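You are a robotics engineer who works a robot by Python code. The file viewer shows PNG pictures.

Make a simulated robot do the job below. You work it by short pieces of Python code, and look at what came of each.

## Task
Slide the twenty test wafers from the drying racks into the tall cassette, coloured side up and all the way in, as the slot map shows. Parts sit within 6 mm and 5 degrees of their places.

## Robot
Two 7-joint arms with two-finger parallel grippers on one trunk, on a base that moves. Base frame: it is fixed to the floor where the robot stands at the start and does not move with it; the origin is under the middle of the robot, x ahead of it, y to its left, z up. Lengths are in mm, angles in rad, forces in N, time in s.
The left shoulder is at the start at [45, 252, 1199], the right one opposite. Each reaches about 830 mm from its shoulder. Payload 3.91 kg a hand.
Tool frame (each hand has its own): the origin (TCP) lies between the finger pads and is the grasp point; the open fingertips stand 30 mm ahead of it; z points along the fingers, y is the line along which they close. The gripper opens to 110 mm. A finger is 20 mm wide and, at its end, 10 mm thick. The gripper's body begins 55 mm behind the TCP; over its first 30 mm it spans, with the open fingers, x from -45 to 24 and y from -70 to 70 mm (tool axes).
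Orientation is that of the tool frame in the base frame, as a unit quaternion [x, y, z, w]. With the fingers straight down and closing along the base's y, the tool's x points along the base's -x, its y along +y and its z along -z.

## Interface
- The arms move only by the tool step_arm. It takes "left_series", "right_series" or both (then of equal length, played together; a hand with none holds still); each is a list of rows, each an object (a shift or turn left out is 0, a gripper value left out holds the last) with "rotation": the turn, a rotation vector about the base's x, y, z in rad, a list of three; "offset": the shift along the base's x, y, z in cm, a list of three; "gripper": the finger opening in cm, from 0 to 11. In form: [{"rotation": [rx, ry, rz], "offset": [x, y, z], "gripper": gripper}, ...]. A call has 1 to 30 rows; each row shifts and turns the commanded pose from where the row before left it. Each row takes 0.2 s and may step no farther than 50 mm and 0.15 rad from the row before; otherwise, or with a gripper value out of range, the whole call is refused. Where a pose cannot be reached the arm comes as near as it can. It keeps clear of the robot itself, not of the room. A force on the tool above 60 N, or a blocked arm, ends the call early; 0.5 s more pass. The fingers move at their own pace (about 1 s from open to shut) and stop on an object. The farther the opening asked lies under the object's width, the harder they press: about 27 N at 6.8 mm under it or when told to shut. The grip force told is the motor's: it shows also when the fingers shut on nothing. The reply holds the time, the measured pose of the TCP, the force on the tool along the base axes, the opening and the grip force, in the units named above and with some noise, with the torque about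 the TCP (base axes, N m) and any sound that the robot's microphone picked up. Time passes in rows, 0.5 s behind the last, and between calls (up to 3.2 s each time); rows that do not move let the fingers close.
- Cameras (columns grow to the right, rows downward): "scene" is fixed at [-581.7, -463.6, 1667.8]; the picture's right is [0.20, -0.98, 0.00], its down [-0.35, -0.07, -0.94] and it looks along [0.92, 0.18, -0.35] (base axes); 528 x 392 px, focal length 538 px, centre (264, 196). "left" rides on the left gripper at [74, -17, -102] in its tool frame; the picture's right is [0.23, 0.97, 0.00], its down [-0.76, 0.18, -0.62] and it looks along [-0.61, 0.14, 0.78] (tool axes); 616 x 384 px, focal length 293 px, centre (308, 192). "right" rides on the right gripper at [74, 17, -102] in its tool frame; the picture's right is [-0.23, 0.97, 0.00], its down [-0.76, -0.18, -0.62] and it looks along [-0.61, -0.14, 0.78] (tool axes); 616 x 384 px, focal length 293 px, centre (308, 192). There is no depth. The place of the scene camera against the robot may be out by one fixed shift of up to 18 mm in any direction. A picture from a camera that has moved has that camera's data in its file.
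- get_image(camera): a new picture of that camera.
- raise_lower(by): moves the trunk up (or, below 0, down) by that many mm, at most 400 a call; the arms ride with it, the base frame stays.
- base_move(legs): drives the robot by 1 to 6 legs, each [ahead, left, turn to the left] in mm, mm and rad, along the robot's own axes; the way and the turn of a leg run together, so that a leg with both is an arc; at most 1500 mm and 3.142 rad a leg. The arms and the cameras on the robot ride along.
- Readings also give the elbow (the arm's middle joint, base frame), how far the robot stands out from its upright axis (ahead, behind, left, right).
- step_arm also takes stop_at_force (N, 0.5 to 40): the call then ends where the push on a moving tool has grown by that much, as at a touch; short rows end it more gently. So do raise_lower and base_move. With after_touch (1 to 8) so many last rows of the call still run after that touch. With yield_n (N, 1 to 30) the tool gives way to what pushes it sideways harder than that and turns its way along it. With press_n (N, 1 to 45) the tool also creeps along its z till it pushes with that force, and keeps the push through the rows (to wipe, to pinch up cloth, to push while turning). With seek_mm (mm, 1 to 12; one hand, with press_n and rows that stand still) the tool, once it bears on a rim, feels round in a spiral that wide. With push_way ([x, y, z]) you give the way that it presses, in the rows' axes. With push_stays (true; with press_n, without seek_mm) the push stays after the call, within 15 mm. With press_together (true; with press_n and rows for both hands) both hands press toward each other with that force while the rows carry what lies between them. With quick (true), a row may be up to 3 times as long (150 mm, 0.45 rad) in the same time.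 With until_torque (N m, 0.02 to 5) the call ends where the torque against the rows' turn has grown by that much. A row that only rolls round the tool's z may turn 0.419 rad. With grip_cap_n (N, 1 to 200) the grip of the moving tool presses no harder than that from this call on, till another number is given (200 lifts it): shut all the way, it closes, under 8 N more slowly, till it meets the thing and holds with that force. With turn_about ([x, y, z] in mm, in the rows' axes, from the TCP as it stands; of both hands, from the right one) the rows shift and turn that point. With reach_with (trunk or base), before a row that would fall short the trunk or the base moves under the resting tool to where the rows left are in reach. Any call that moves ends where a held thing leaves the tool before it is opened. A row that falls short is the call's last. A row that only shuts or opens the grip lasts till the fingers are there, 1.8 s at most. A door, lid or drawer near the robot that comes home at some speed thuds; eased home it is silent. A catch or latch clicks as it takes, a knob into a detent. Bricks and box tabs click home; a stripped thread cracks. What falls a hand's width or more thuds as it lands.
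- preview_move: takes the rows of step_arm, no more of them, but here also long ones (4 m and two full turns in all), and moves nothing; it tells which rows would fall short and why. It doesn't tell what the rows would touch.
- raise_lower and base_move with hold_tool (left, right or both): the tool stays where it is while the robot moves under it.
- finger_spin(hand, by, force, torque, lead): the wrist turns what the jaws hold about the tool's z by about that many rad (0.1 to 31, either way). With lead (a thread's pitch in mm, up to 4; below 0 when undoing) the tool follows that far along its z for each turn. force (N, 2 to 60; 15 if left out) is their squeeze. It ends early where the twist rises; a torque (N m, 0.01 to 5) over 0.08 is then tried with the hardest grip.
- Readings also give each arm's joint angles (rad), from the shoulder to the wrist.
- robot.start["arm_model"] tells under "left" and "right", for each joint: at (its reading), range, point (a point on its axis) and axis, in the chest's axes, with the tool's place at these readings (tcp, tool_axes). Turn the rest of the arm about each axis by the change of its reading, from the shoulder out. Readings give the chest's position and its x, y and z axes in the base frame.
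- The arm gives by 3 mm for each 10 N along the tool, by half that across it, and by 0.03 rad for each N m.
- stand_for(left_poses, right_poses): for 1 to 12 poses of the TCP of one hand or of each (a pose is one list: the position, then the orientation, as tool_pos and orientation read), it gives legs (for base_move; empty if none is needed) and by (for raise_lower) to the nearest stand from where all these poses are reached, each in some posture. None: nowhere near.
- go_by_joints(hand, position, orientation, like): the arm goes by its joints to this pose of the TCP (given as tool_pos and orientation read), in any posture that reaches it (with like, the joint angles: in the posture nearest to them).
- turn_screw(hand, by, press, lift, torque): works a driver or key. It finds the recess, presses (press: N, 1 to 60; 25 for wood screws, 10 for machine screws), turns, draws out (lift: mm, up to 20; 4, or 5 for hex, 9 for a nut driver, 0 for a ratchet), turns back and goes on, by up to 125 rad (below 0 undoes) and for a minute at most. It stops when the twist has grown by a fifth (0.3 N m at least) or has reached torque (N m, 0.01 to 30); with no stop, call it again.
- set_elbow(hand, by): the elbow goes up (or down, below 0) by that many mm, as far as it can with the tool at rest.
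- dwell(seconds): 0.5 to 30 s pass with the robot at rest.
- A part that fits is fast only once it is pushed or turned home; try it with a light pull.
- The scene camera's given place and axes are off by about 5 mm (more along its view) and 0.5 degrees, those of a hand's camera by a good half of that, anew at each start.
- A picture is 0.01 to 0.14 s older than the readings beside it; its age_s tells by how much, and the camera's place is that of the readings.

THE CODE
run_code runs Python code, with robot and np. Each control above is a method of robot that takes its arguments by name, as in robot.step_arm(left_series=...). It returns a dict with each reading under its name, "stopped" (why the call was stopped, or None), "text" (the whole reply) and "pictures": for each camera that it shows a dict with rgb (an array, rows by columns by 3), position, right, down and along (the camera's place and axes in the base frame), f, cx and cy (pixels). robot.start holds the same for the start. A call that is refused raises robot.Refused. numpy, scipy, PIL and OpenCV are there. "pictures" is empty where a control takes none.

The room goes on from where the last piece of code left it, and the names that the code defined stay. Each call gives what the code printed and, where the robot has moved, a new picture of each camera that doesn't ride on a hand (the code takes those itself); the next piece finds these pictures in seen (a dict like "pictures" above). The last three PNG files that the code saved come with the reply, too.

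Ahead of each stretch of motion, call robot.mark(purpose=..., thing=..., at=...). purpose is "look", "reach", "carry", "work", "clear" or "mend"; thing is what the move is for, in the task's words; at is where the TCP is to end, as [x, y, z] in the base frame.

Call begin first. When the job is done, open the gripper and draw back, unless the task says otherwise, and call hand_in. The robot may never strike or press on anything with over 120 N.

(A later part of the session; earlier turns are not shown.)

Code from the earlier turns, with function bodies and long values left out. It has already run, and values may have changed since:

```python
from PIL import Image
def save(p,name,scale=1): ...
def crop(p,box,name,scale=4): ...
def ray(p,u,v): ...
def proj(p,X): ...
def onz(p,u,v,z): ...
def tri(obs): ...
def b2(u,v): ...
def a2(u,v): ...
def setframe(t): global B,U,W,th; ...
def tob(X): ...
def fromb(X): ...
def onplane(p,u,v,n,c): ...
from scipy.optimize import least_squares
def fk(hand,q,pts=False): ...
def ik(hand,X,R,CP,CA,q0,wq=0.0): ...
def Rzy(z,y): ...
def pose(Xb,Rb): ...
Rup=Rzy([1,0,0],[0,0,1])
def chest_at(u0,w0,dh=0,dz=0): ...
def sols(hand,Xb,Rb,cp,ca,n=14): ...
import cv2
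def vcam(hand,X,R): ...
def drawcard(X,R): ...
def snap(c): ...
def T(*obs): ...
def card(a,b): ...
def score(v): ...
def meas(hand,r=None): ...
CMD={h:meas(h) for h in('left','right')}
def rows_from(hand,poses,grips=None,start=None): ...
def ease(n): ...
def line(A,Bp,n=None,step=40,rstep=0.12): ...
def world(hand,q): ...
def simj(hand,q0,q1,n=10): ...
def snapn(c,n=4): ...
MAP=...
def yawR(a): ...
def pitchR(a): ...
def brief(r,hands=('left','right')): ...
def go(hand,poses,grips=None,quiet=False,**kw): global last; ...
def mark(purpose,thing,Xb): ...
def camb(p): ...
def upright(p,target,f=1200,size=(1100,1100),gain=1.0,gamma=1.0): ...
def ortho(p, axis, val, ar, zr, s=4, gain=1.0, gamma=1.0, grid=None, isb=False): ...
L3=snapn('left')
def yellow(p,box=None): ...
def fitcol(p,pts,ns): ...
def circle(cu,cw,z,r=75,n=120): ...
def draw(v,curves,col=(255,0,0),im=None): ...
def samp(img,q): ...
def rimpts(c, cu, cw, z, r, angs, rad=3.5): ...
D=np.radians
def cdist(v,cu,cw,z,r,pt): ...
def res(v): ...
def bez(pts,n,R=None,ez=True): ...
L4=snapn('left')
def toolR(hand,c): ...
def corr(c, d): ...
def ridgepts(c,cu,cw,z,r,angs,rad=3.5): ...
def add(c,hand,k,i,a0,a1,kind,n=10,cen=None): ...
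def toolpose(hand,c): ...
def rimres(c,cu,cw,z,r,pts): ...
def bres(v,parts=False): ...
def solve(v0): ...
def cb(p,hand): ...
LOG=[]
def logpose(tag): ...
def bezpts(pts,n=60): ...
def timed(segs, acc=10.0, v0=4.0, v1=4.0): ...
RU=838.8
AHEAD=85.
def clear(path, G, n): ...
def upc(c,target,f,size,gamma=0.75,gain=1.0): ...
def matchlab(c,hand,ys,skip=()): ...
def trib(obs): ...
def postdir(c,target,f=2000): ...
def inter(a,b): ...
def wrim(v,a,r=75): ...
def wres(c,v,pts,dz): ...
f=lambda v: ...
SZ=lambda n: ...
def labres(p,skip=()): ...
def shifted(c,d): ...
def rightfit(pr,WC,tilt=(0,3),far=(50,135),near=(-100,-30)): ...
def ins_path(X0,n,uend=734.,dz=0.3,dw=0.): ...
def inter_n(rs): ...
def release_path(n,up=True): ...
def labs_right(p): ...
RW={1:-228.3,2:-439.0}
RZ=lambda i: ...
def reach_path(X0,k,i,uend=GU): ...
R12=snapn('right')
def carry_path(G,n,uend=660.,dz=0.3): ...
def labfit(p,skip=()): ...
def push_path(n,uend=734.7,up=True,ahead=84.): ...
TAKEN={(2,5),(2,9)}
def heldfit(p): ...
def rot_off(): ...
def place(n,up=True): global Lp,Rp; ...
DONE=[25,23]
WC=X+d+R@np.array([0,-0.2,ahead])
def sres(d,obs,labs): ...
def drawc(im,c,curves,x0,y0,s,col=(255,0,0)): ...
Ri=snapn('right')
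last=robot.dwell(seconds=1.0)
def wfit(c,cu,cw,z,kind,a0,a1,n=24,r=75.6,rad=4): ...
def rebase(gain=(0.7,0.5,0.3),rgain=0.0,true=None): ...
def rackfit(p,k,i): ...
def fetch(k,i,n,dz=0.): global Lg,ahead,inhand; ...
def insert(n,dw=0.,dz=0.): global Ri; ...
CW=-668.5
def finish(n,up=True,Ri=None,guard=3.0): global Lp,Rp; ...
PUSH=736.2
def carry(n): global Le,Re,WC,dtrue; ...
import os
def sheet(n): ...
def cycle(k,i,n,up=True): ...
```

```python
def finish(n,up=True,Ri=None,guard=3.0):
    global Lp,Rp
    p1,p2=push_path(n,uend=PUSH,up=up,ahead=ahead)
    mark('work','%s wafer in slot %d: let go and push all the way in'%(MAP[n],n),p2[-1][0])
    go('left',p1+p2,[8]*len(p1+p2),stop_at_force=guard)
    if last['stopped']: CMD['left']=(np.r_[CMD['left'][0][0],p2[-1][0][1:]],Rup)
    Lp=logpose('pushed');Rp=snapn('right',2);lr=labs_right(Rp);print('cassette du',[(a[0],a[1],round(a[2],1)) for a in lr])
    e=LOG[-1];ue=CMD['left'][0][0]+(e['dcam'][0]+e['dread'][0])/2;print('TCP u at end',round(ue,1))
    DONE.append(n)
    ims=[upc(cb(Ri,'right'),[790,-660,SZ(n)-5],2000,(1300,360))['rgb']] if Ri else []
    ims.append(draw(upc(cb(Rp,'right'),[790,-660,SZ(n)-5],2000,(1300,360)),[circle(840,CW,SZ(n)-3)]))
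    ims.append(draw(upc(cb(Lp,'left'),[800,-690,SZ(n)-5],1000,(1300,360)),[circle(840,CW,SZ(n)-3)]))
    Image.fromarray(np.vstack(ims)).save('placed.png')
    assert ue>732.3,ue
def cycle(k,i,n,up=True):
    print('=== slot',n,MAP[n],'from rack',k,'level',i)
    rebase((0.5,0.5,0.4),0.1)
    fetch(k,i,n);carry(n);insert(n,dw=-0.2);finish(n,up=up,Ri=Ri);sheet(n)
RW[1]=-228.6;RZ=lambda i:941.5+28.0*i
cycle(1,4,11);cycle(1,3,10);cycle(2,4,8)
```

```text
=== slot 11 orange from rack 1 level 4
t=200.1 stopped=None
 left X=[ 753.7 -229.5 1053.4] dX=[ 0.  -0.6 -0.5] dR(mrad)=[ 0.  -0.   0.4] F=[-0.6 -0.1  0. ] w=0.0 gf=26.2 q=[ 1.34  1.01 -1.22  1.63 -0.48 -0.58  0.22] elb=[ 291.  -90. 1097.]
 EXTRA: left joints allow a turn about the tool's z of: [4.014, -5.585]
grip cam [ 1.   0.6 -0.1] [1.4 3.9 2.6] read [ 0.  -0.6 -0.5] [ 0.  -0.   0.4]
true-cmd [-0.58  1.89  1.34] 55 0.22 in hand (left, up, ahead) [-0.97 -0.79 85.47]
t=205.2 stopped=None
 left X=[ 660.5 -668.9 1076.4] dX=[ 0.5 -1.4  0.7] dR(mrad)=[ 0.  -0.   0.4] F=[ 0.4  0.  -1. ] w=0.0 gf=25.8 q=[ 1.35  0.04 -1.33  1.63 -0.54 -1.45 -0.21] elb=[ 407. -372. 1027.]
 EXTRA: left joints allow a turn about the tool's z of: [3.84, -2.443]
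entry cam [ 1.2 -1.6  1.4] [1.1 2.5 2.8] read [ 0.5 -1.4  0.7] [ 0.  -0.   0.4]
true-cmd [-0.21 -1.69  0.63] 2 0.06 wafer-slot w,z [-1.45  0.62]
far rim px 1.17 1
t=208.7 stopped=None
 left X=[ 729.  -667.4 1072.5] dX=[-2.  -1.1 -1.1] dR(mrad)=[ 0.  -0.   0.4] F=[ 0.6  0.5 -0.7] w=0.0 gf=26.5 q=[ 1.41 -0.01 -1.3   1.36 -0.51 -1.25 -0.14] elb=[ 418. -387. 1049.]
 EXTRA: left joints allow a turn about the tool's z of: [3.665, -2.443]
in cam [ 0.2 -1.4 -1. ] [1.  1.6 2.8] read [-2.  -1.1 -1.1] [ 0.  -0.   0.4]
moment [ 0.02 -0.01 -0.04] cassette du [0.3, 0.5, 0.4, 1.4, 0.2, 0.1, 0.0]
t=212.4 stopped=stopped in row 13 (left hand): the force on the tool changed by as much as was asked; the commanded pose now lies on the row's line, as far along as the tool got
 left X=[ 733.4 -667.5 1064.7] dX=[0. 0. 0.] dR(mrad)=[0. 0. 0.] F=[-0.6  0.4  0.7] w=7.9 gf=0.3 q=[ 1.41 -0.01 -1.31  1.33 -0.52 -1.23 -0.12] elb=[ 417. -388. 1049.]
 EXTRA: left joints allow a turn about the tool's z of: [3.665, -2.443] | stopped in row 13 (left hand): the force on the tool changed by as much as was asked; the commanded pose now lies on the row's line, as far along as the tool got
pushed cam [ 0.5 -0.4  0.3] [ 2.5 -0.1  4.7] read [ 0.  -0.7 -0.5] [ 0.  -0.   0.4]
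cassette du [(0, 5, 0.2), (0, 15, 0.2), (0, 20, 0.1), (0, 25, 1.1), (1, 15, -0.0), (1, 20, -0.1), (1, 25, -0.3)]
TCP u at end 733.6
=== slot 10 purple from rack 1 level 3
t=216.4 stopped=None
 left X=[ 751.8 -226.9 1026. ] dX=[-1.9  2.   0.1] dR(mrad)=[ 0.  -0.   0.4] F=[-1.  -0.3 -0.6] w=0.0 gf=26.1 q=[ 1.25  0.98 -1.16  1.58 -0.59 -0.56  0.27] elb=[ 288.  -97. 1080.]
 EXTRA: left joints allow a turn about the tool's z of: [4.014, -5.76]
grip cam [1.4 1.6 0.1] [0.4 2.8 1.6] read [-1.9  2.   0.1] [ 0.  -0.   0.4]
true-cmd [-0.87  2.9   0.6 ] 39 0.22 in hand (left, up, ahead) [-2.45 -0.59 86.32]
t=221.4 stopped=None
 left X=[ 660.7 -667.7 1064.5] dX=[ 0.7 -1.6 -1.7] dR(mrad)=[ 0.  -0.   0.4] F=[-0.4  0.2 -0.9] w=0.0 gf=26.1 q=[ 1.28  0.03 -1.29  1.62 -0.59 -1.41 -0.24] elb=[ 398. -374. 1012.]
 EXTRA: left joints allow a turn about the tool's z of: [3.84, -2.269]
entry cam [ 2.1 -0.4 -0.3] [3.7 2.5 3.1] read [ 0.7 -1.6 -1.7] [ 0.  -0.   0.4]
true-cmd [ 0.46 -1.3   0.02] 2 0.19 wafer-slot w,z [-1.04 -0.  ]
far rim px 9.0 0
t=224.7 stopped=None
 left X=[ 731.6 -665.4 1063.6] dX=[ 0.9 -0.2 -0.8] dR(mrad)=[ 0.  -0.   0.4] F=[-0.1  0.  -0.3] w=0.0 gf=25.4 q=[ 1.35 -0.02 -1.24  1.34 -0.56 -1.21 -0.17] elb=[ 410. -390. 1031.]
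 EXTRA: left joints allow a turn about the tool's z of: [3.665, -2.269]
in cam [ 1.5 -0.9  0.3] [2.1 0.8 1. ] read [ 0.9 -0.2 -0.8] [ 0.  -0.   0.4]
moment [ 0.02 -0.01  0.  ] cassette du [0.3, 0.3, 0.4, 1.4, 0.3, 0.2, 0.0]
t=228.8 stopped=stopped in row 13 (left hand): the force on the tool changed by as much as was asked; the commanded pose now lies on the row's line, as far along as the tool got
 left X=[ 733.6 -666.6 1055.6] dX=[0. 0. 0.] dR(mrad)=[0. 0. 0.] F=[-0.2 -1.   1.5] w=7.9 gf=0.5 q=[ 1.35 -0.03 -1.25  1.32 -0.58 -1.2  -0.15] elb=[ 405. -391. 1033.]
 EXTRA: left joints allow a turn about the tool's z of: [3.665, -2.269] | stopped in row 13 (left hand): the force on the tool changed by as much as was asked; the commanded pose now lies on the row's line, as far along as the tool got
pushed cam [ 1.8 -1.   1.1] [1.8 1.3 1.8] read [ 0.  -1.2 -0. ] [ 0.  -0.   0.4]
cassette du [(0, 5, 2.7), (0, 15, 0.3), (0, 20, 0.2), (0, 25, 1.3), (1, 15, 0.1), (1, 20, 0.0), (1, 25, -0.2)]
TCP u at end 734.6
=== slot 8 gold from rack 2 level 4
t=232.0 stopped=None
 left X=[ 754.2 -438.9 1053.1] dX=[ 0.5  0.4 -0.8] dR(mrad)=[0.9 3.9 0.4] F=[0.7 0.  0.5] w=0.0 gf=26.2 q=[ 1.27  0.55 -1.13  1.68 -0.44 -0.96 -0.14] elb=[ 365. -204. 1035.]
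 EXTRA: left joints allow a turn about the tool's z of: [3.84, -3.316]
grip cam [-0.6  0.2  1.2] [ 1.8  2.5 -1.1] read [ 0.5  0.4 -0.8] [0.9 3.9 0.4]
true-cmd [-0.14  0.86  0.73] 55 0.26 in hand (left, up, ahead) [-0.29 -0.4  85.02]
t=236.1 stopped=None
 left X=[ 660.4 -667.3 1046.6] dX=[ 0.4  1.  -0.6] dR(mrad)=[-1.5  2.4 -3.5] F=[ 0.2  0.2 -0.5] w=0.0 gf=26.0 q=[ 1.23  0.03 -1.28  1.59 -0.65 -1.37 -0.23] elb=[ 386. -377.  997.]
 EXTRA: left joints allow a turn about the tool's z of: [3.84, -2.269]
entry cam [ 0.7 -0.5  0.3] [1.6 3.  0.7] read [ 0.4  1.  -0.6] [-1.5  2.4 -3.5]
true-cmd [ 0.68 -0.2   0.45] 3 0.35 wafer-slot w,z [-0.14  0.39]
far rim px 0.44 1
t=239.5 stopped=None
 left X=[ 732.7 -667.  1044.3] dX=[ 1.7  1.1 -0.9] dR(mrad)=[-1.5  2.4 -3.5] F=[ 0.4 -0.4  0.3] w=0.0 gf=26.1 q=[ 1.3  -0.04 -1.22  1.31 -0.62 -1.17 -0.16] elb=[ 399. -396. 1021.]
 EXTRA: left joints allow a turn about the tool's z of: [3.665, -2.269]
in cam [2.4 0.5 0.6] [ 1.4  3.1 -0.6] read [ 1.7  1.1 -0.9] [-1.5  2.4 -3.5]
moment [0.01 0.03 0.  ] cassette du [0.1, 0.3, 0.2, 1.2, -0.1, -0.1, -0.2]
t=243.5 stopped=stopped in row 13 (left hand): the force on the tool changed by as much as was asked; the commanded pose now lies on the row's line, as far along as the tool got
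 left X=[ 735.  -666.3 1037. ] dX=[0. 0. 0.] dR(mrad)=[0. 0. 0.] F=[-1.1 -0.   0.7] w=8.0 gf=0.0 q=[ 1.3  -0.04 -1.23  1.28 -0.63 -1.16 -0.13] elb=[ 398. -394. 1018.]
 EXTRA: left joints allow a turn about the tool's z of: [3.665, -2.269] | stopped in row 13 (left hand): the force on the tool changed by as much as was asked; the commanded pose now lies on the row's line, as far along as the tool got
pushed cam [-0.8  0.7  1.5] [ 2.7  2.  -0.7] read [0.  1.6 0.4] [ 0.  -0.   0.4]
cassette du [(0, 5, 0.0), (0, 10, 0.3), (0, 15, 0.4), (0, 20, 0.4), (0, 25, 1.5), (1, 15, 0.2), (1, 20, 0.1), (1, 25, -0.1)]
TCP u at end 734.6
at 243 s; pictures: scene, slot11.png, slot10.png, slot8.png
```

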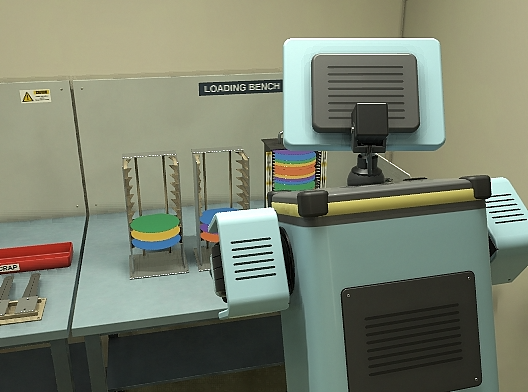

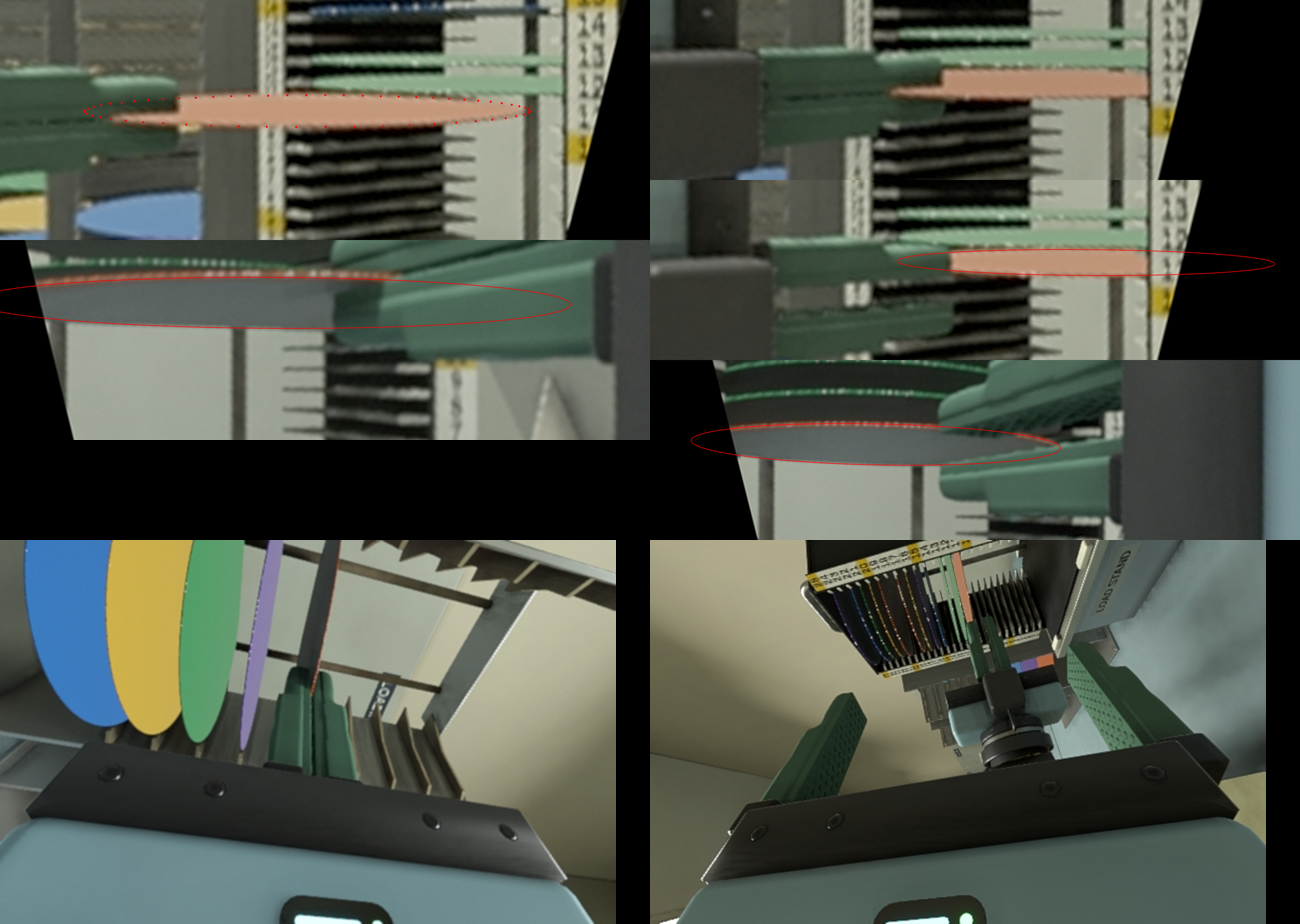

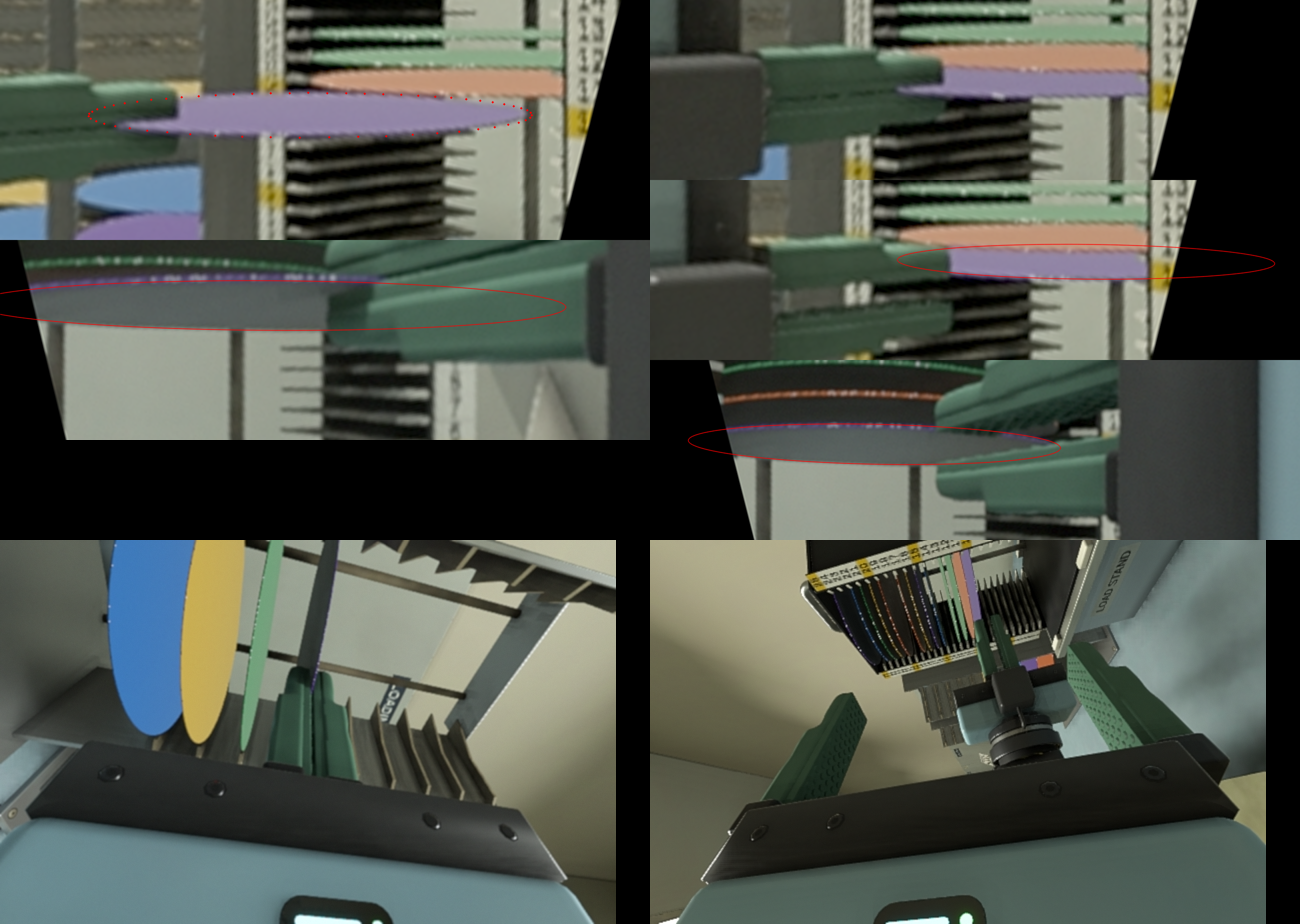

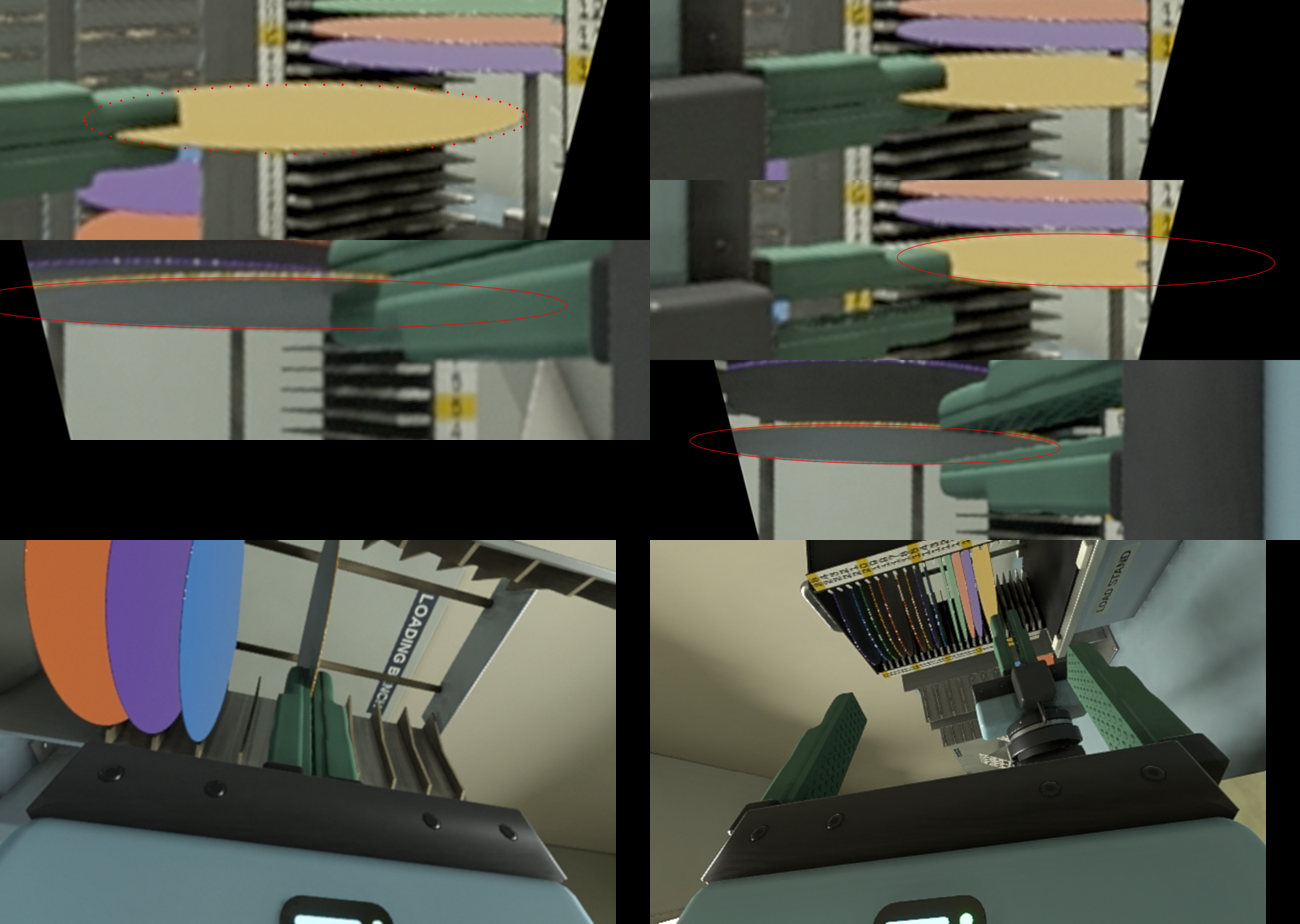

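```python
Rn=snapn('right',3);Ln=snapn('left',3)
vr=upc(cb(R12,'right'),[770,-610,970],3500,(1300,700));Image.fromarray(vr['rgb']).save('a.png')
vl=upc(cb(L3,'left'),[770,-600,965],2500,(1100,600));Image.fromarray(vl['rgb']).save('b.png')
vl2=upc(cb(Le,'left'),[790,-720,975],1400,(1100,600));Image.fromarray(vl2['rgb']).save('c.png')
```

```text
at 243 s; pictures: a.png, b.png, c.png
```

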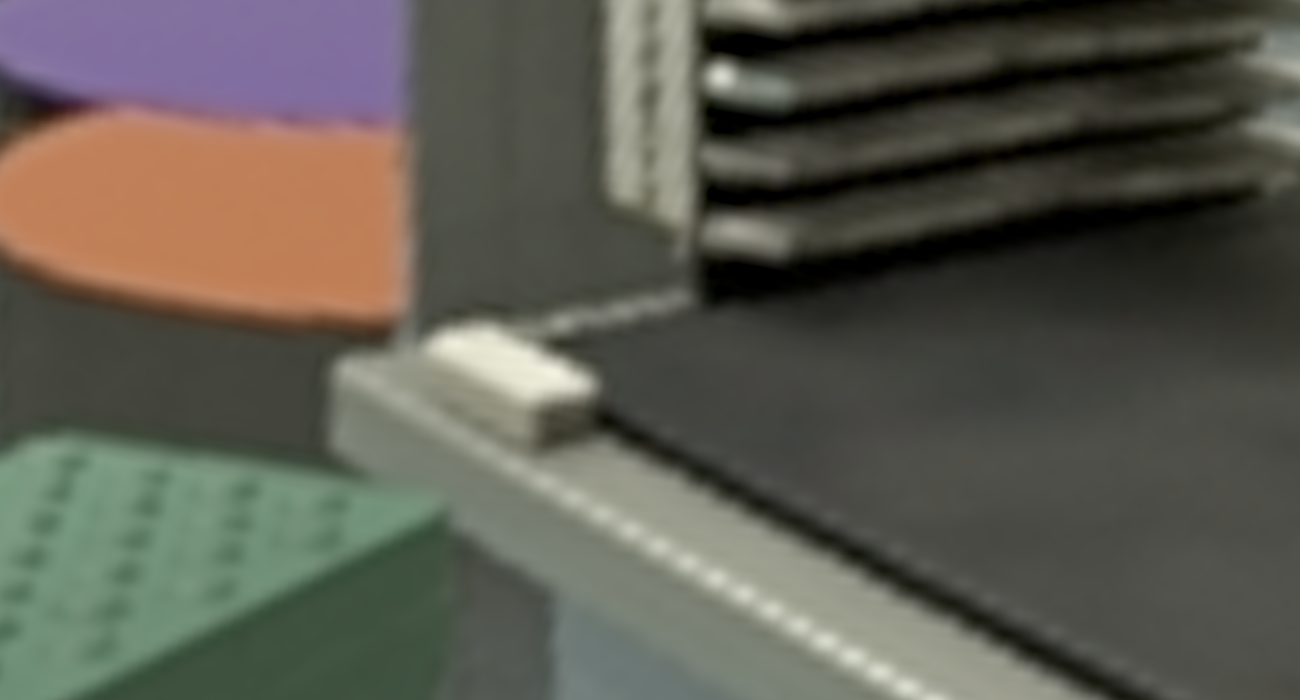

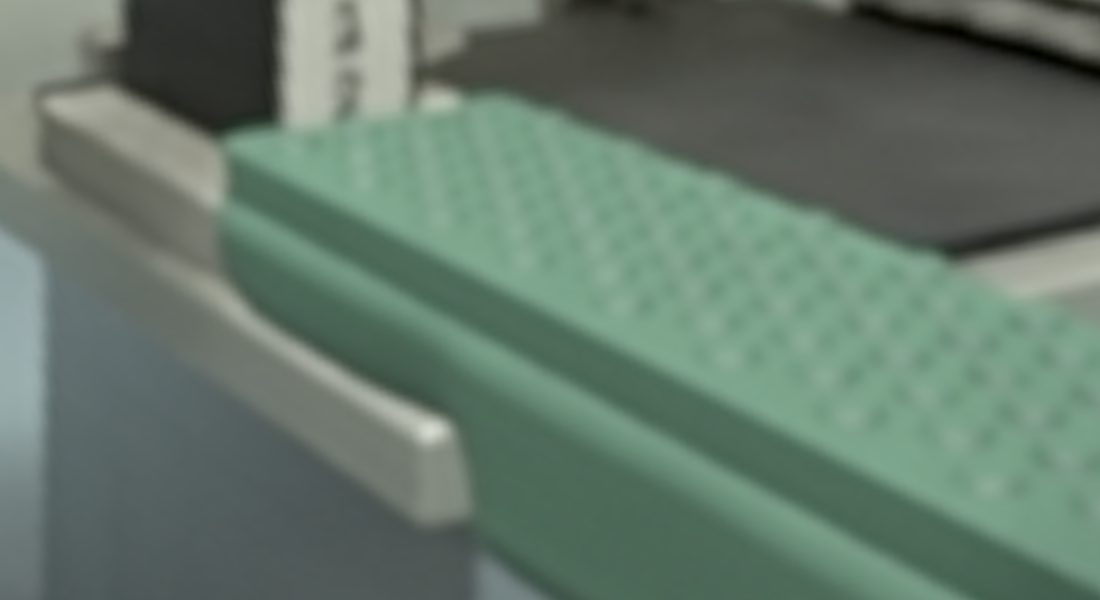

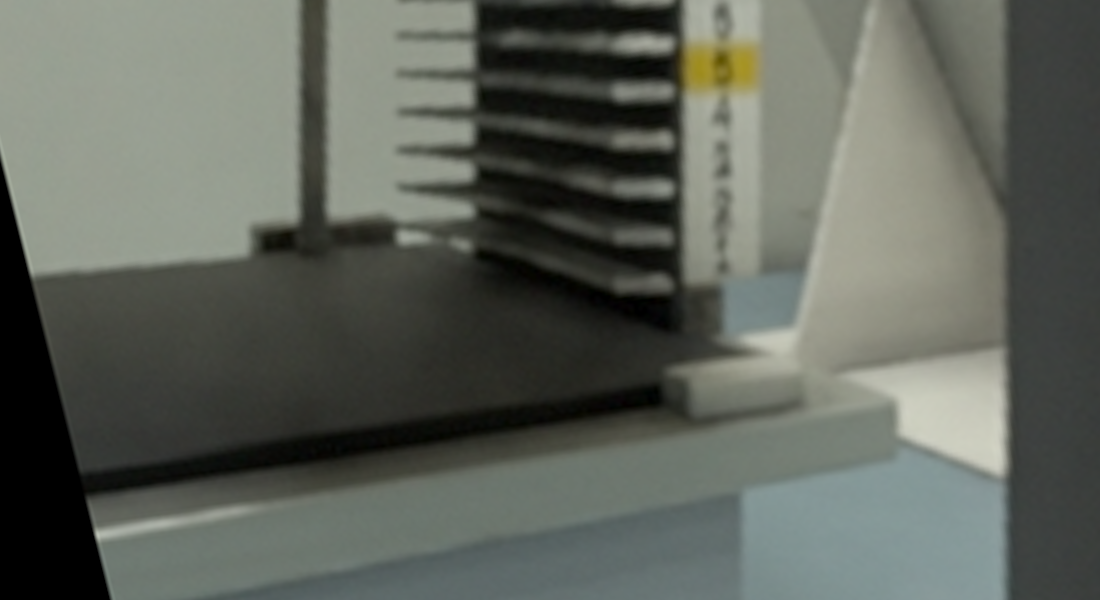

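```python
X,e=tri([(vr,335,366),(vl,435,430)]);print('plate front-left top',X,e)
zp=X[2];print('right corner',onz(vl2,895,398,zp),'front edge',onz(vl2,100,535,zp))
uf=onz(vl2,300,465,zp);print('floor foot',uf,'floor top',onplane(vl2,300,446,[1,0,0],uf[0]),onz(vr,900,582,zp))
print('locator',onplane(vl2,690,380,[1,0,0],onz(vl2,690,420,zp)[0]))
# finger's step, from the left camera
v=upc(cb(L4,'left'),[770,-450,1075],900,(1100,1200));X4,R4_=toolpose('left',camb(L4))
for q in((595,378),(592,412),(505,455),(828,255)):
    print(q,R4_.T@(onplane(v,*q,R4_[:,0],X4@R4_[:,0]+10)-X4))
for k,i in((2,2),(2,0),(1,0)):
    path=reach_path(CMD['left'][0],k,i);G=path[-1];p2=carry_path(G,2)
    print(k,i,len(path),len(p2),robot.preview_move(left_series=rows_from('left',[(X,Rup) for X in path+p2[::2]]))['text'])
```

```text
plate front-left top [ 749.67 -570.41  960.84] [0.3, 0.3]
right corner [ 747.17 -766.65  960.84] front edge [ 748.15 -629.8   960.84]
floor foot [ 762.64 -661.97  960.84] floor top [ 762.64 -661.97  963.73] [ 765.72 -663.18  960.84]
locator [ 753.57 -727.13  967.58]
(595, 378) [10.   19.7   2.12]
(592, 412) [10.   15.2   2.89]
(505, 455) [10.   14.3  30.43]
(828, 255) [ 10.    20.49 -40.49]
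2 2 12 18 every row is in reach
2 0 12 18 every row is in reach
1 0 16 23 every row is in reach
at 243 s; pictures: scene
```

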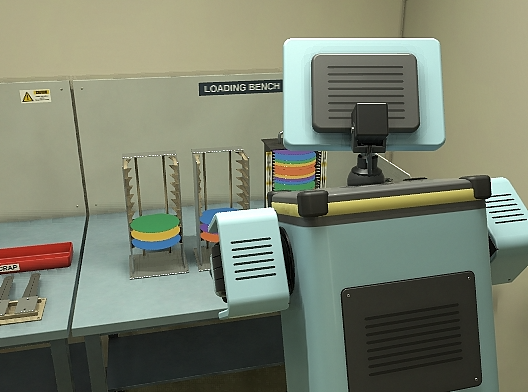

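```python
seq=[(2,5),(2,9),(2,8),(2,7),(2,6),(1,7),(1,5),(1,8),(1,6),(1,9),(2,3),(1,4),(1,3),(2,4)]
gl=[e for e in LOG if e['tag']=='grip'];print(len(gl))
def postang(p,k,dw,du=68):
    # direction of a rack's back post, just under the held wafer, against the light wall
    c=cb(p,'left');tg=np.array([RU+du,RW[k]+dw,c['position'][2]+5.5]);v=upc(c,tg,1500,(160,40),gamma=1.0)
    pr=v['rgb'][10:30].astype(float).mean((0,2));k0=40+pr[40:120].argmin();bg=np.percentile(pr[max(0,k0-40):k0+40],80)
    wgt=np.clip(bg-pr-0.3*(bg-pr[k0]),0,None)*(abs(np.arange(160)-k0)<30)
    x=(wgt@(np.arange(160)+.5))/wgt.sum();o,d=ray(v,x,v['cy']);d=d[:2]/np.linalg.norm(d[:2]);r=tg[:2]-o[:2]
    return d[0]*r[1]-d[1]*r[0],np.array([-d[1],d[0]])   # camera must shift by this along the left normal
T0=set(TAKEN);TAKEN=set();rows=[]
for (k,i),e in zip(seq,gl):
    d,m,er=rackfit(e['pic'],k,i);TAKEN.add((k,i))
    a,n1=postang(e['pic'],k,-40);b,n2=postang(e['pic'],k,40)
    rows.append((a-d[:2]@n1,b-d[:2]@n2));print(k,i,m,d,round(a,2),round(b,2),np.round(rows[-1],2))
TAKEN=T0;PB=np.median(rows,0);print(PB,np.std(rows,0))
```

```text
14
2 5 99 [-0.36  0.92  0.98] 2.83 -0.32 [ 2.14 -1.18]
2 9 48 [ 0.99  0.89 -0.58] 3.7 0.45 [ 2.48 -0.57]
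2 8 46 [-0.6   0.72  0.84] 2.2 -1.08 [ 1.79 -1.72]
2 7 41 [ 0.29 -0.64 -1.55] 1.94 -1.05 [ 2.4  -0.45]
2 6 57 [-0.51  0.16 -0.94] 2.18 -0.51 [ 2.25 -0.6 ]
1 7 75 [0.28 1.14 0.04] 3.15 -0.02 [ 2.   -1.19]
1 5 83 [-0.9   1.1   0.32] 2.65 -0.13 [ 2.01 -1.11]
1 8 45 [-0.63  1.31  0.82] 2.82 -0.37 [ 1.89 -1.59]
1 6 77 [-0.42 -0.03  0.4 ] 2.05 -0.85 [ 2.26 -0.76]
1 9 9 [ 0.27  0.84 -0.44] 3.57 0.14 [ 2.7  -0.72]
2 3 39 [-1.04  2.11  0.77] 3.31 0.13 [ 1.82 -1.82]
1 4 55 [-1.54  1.29  1.45] 1.97 -0.74 [ 1.44 -1.81]
1 3 39 [-2.25  1.28  0.52] 1.92 -0.43 [ 1.7  -1.39]
2 4 55 [ 0.48  0.7  -0.48] 2.87 -0.18 [ 2.03 -0.94]
[ 2.02 -1.15] [0.32 0.46]
at 243 s; pictures: none, as the robot has not moved
```

```python
def rackfit(p,k,i):
    c=cb(p,'left');obs=[]
    have=[j for j in range(10) if (k,j) not in TAKEN and j!=i]
    for j in [j for j in have if i-5<=j<=i-2]:
        pts=rimpts(c,RU,RW[k],RZ(j)-.3,75.5,D(np.linspace(140,262,20)),5)
        if len(pts): obs.append((j,pts))
    for j in [j for j in have if i+2<=j<=i+4]:
        pts=ridgepts(c,RU,RW[k],RZ(j)-.3,75.5,D(np.linspace(140,230,14)),5)
        if len(pts): obs.append((j,pts))
    a,n1=postang(p,k,-40);b,n2=postang(p,k,40)
    f=lambda d:np.concatenate([rimres(shifted(c,d),RU,RW[k],RZ(j)-.3,75.6,pts)/.7 for j,pts in obs]+[[(a-PB[0]-d[:2]@n1)/.35,(b-PB[1]-d[:2]@n2)/.5],d/1.0])
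    s=least_squares(f,np.zeros(3),loss='soft_l1');return s.x,len(s.fun)-3,np.median(abs(s.fun))*.5
_clear0=clear
def clear(path,G,n):
    g=_clear0(path,G,n)
    for j,X in enumerate(path):
        c=X[:2]+[AHEAD+2.5,0];d=np.linalg.norm(c-[max(748,c[0]),np.clip(c[1],-768,-569)])-75
        g[j]=min(g[j],max(d,X[2]-968))
    return g
cycle(2,2,7);cycle(2,0,6);cycle(1,2,5)
```

```text
=== slot 7 blue from rack 2 level 2
t=246.7 stopped=None
 left X=[ 752.9 -439.2  997.3] dX=[-0.8  0.1 -0.6] dR(mrad)=[-4.2  4.  -2.3] F=[ 1.4 -0.4  0.3] w=0.3 gf=26.3 q=[ 1.19  0.52 -1.14  1.58 -0.59 -0.9  -0.02] elb=[ 355. -208. 1008.]
 EXTRA: left joints allow a turn about the tool's z of: [3.84, -3.665]
grip cam [0.1 2.9 0.5] [ 0.7  2.8 -2.2] read [-0.8  0.1 -0.6] [-4.2  4.  -2.3]
true-cmd [ 0.08  1.68 -0.06] 22 0.16 in hand (left, up, ahead) [-0.66  0.08 85.31]
t=250.8 stopped=None
 left X=[ 659.4 -667.3 1036.2] dX=[-0.6  0.5 -1.5] dR(mrad)=[-4.2  4.  -2.3] F=[ 1.  -0.7 -0.5] w=0.3 gf=26.0 q=[ 1.17  0.01 -1.24  1.58 -0.7  -1.33 -0.25] elb=[ 373. -380.  986.]
 EXTRA: left joints allow a turn about the tool's z of: [3.84, -2.094]
entry cam [-0.8  1.1 -0.3] [-0.9  2.2 -0.6] read [-0.6  0.5 -1.5] [-4.2  4.  -2.3]
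true-cmd [-0.98  0.83 -1.15] 2 0.14 wafer-slot w,z [ 0.78 -1.14]
far rim px -0.22 1
t=254.4 stopped=None
 left X=[ 729.8 -667.7 1035.5] dX=[-1.2  0.8 -1.1] dR(mrad)=[-4.2  4.  -2.3] F=[-0.6  0.6 -0.1] w=0.3 gf=26.2 q=[ 1.26 -0.05 -1.18  1.3  -0.67 -1.14 -0.17] elb=[ 393. -397. 1008.]
 EXTRA: left joints allow a turn about the tool's z of: [3.665, -2.094]
in cam [-1.   0.1  0.3] [ 0.3  3.  -0.3] read [-1.2  0.8 -1.1] [-4.2  4.  -2.3]
moment [-0.01  0.05 -0.05] cassette du [0.2, 0.3, 0.3, 1.3, 0.1, 0.0, -0.1]
t=258.1 stopped=stopped in row 13 (left hand): the force on the tool changed by as much as was asked; the commanded pose now lies on the row's line, as far along as the tool got
 left X=[ 734.3 -669.2 1027.9] dX=[0. 0. 0.] dR(mrad)=[0. 0. 0.] F=[0.2 0.8 0.1] w=8.1 gf=0.0 q=[ 1.26 -0.06 -1.19  1.26 -0.68 -1.13 -0.14] elb=[ 393. -403. 1010.]
 EXTRA: left joints allow a turn about the tool's z of: [3.665, -2.094] | stopped in row 13 (left hand): the force on the tool changed by as much as was asked; the commanded pose now lies on the row's line, as far along as the tool got
pushed cam [-0.  -0.6  2.3] [ 0.1  3.8 -1. ] read [ 0.  -0.9  0.8] [-4.2  4.  -2.3]
cassette du [(0, 10, -0.0), (0, 15, 0.4), (0, 20, 0.3), (0, 25, 1.3), (1, 15, 0.3), (1, 20, 0.2), (1, 25, -0.0)]
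TCP u at end 734.3
=== slot 6 orange from rack 2 level 0
t=261.3 stopped=None
 left X=[ 755.  -440.6  939.9] dX=[ 1.3 -1.3 -2. ] dR(mrad)=[-2.  -4.7 -4.7] F=[0.7 0.  1. ] w=0.0 gf=25.9 q=[ 1.11  0.47 -1.15  1.44 -0.78 -0.84  0.14] elb=[ 344. -229.  986.]
 EXTRA: left joints allow a turn about the tool's z of: [4.014, -4.014]
grip cam [ 1.  -1.3 -1.6] [-1.3 -4.1 -2.4] read [ 1.3 -1.3 -2. ] [-2.  -4.7 -4.7]
true-cmd [ 1.06 -1.07 -1.59] 2 0.01 in hand (left, up, ahead) [ 1.66  0.98 83.96]
t=265.4 stopped=None
 left X=[ 658.3 -669.2 1029.6] dX=[-1.7  0.9  1.4] dR(mrad)=[-2.8 -3.5 -1.6] F=[ 0.5 -0.9 -0.2] w=0.0 gf=25.4 q=[ 1.12 -0.01 -1.2   1.56 -0.76 -1.29 -0.26] elb=[ 361. -380.  970.]
 EXTRA: left joints allow a turn about the tool's z of: [3.84, -1.92]
entry cam [-0.7  0.6  1.8] [-3.2 -3.1  2.1] read [-1.7  0.9  1.4] [-2.8 -3.5 -1.6]
true-cmd [-2.56  0.11  2.11] 2 0.08 wafer-slot w,z [0.3  2.56]
far rim px 0.01 1
t=268.8 stopped=None
 left X=[ 731.9 -669.3 1026.5] dX=[0.9 1.1 1.7] dR(mrad)=[-3.6 -2.3 -2.3] F=[-0.1 -0.6 -0.2] w=0.0 gf=25.9 q=[ 1.22 -0.07 -1.14  1.27 -0.74 -1.1  -0.17] elb=[ 382. -404.  997.]
 EXTRA: left joints allow a turn about the tool's z of: [3.665, -1.92]
in cam [1.8 1.3 1.1] [-1.3 -2.6 -1.4] read [0.9 1.1 1.7] [-3.6 -2.3 -2.3]
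moment [-0.02  0.05 -0.06] cassette du [0.1, 0.3, 0.3, 1.5, 0.4, 0.3, 0.1]
t=272.4 stopped=None
 left X=[ 733.5 -671.  1017.1] dX=[-2.7 -0.9 -0.5] dR(mrad)=[-3.6 -2.3 -2.3] F=[-0.8  0.   0.8] w=7.9 gf=0.1 q=[ 1.22 -0.08 -1.15  1.23 -0.75 -1.09 -0.13] elb=[ 381. -408.  996.]
 EXTRA: left joints allow a turn about the tool's z of: [3.665, -1.92]
pushed cam [-1.5  0.4 -0.4] [-1.7 -3.5 -2.3] read [-2.7 -0.9 -0.5] [-3.6 -2.3 -2.3]
cassette du [(0, 5, -0.2), (0, 10, 0.2), (0, 15, 0.3), (0, 20, 0.3), (0, 25, 1.4), (1, 15, 0.4), (1, 20, 0.3), (1, 25, 0.1)]
TCP u at end 734.1
=== slot 5 green from rack 1 level 2
t=276.4 stopped=None
 left X=[ 753.4 -228.7  996.1] dX=[-0.3  0.2 -1.8] dR(mrad)=[-6.7 -2.6 -1.6] F=[-0.5  0.3  0. ] w=0.0 gf=26.4 q=[ 1.03  0.88 -0.89  1.53 -0.68 -0.48  0.19] elb=[ 278. -114. 1037.]
 EXTRA: left joints allow a turn about the tool's z of: [4.014, -5.76]
grip cam [-0.5 -0.5 -1.4] [-3.4 -0.7  0.1] read [-0.3  0.2 -1.8] [-6.7 -2.6 -1.6]
true-cmd [-0.05  0.1  -0.77] 22 0.11 in hand (left, up, ahead) [ 0.14  0.65 85.26]
t=281.5 stopped=None
 left X=[ 659.6 -668.  1018.2] dX=[-0.4  0.7 -0.5] dR(mrad)=[-4.8 -3.   0.4] F=[ 0.3 -0.9 -0.2] w=0.0 gf=26.7 q=[ 1.06 -0.02 -1.15  1.54 -0.81 -1.24 -0.28] elb=[ 349. -390.  961.]
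 EXTRA: left joints allow a turn about the tool's z of: [3.84, -1.745]
entry cam [-0.1  1.5 -0.2] [-3.6 -3.1 -1.5] read [-0.4  0.7 -0.5] [-4.8 -3.   0.4]
true-cmd [-0.86  1.44 -0.  ] 2 0.16 wafer-slot w,z [1.31 0.46]
far rim px 1.8 1
t=285.0 stopped=None
 left X=[ 730.8 -669.4 1016.8] dX=[-0.2  0.3  0.2] dR(mrad)=[-6.3 -0.7 -3.5] F=[-0.3  0.1  0.1] w=0.0 gf=25.8 q=[ 1.17 -0.09 -1.09  1.25 -0.79 -1.06 -0.18] elb=[ 375. -411.  989.]
 EXTRA: left joints allow a turn about the tool's z of: [3.665, -1.745]
in cam [ 0.6  0.4 -1. ] [-2.6 -3.4 -1. ] read [-0.2  0.3  0.2] [-6.3 -0.7 -3.5]
moment [-0.01 -0.    0.01] cassette du [-0.1, 0.2, 0.2, 0.1, 1.4, 0.2, 0.1, -0.1]
t=288.8 stopped=stopped in row 13 (left hand): the force on the tool changed by as much as was asked; the commanded pose now lies on the row's line, as far along as the tool got
 left X=[ 733.6 -669.6 1009.8] dX=[0. 0. 0.] dR(mrad)=[0. 0. 0.] F=[-0.9 -0.5  0.4] w=8.2 gf=0.0 q=[ 1.17 -0.09 -1.11  1.22 -0.8  -1.05 -0.15] elb=[ 378. -412.  990.]
 EXTRA: left joints allow a turn about the tool's z of: [3.665, -1.745] | stopped in row 13 (left hand): the force on the tool changed by as much as was asked; the commanded pose now lies on the row's line, as far along as the tool got
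pushed cam [ 0.1 -0.1  1.8] [-3.2 -1.8 -0.4] read [0.  0.  1.7] [-6.3 -0.7 -3.5]
cassette du [(0, 5, 0.2), (0, 10, 0.1), (0, 15, 0.2), (0, 20, 0.3), (0, 25, 1.4), (1, 15, 0.4), (1, 20, 0.3), (1, 25, 0.2)]
TCP u at end 733.7
at 289 s; pictures: scene, slot7.png, slot6.png, slot5.png
```

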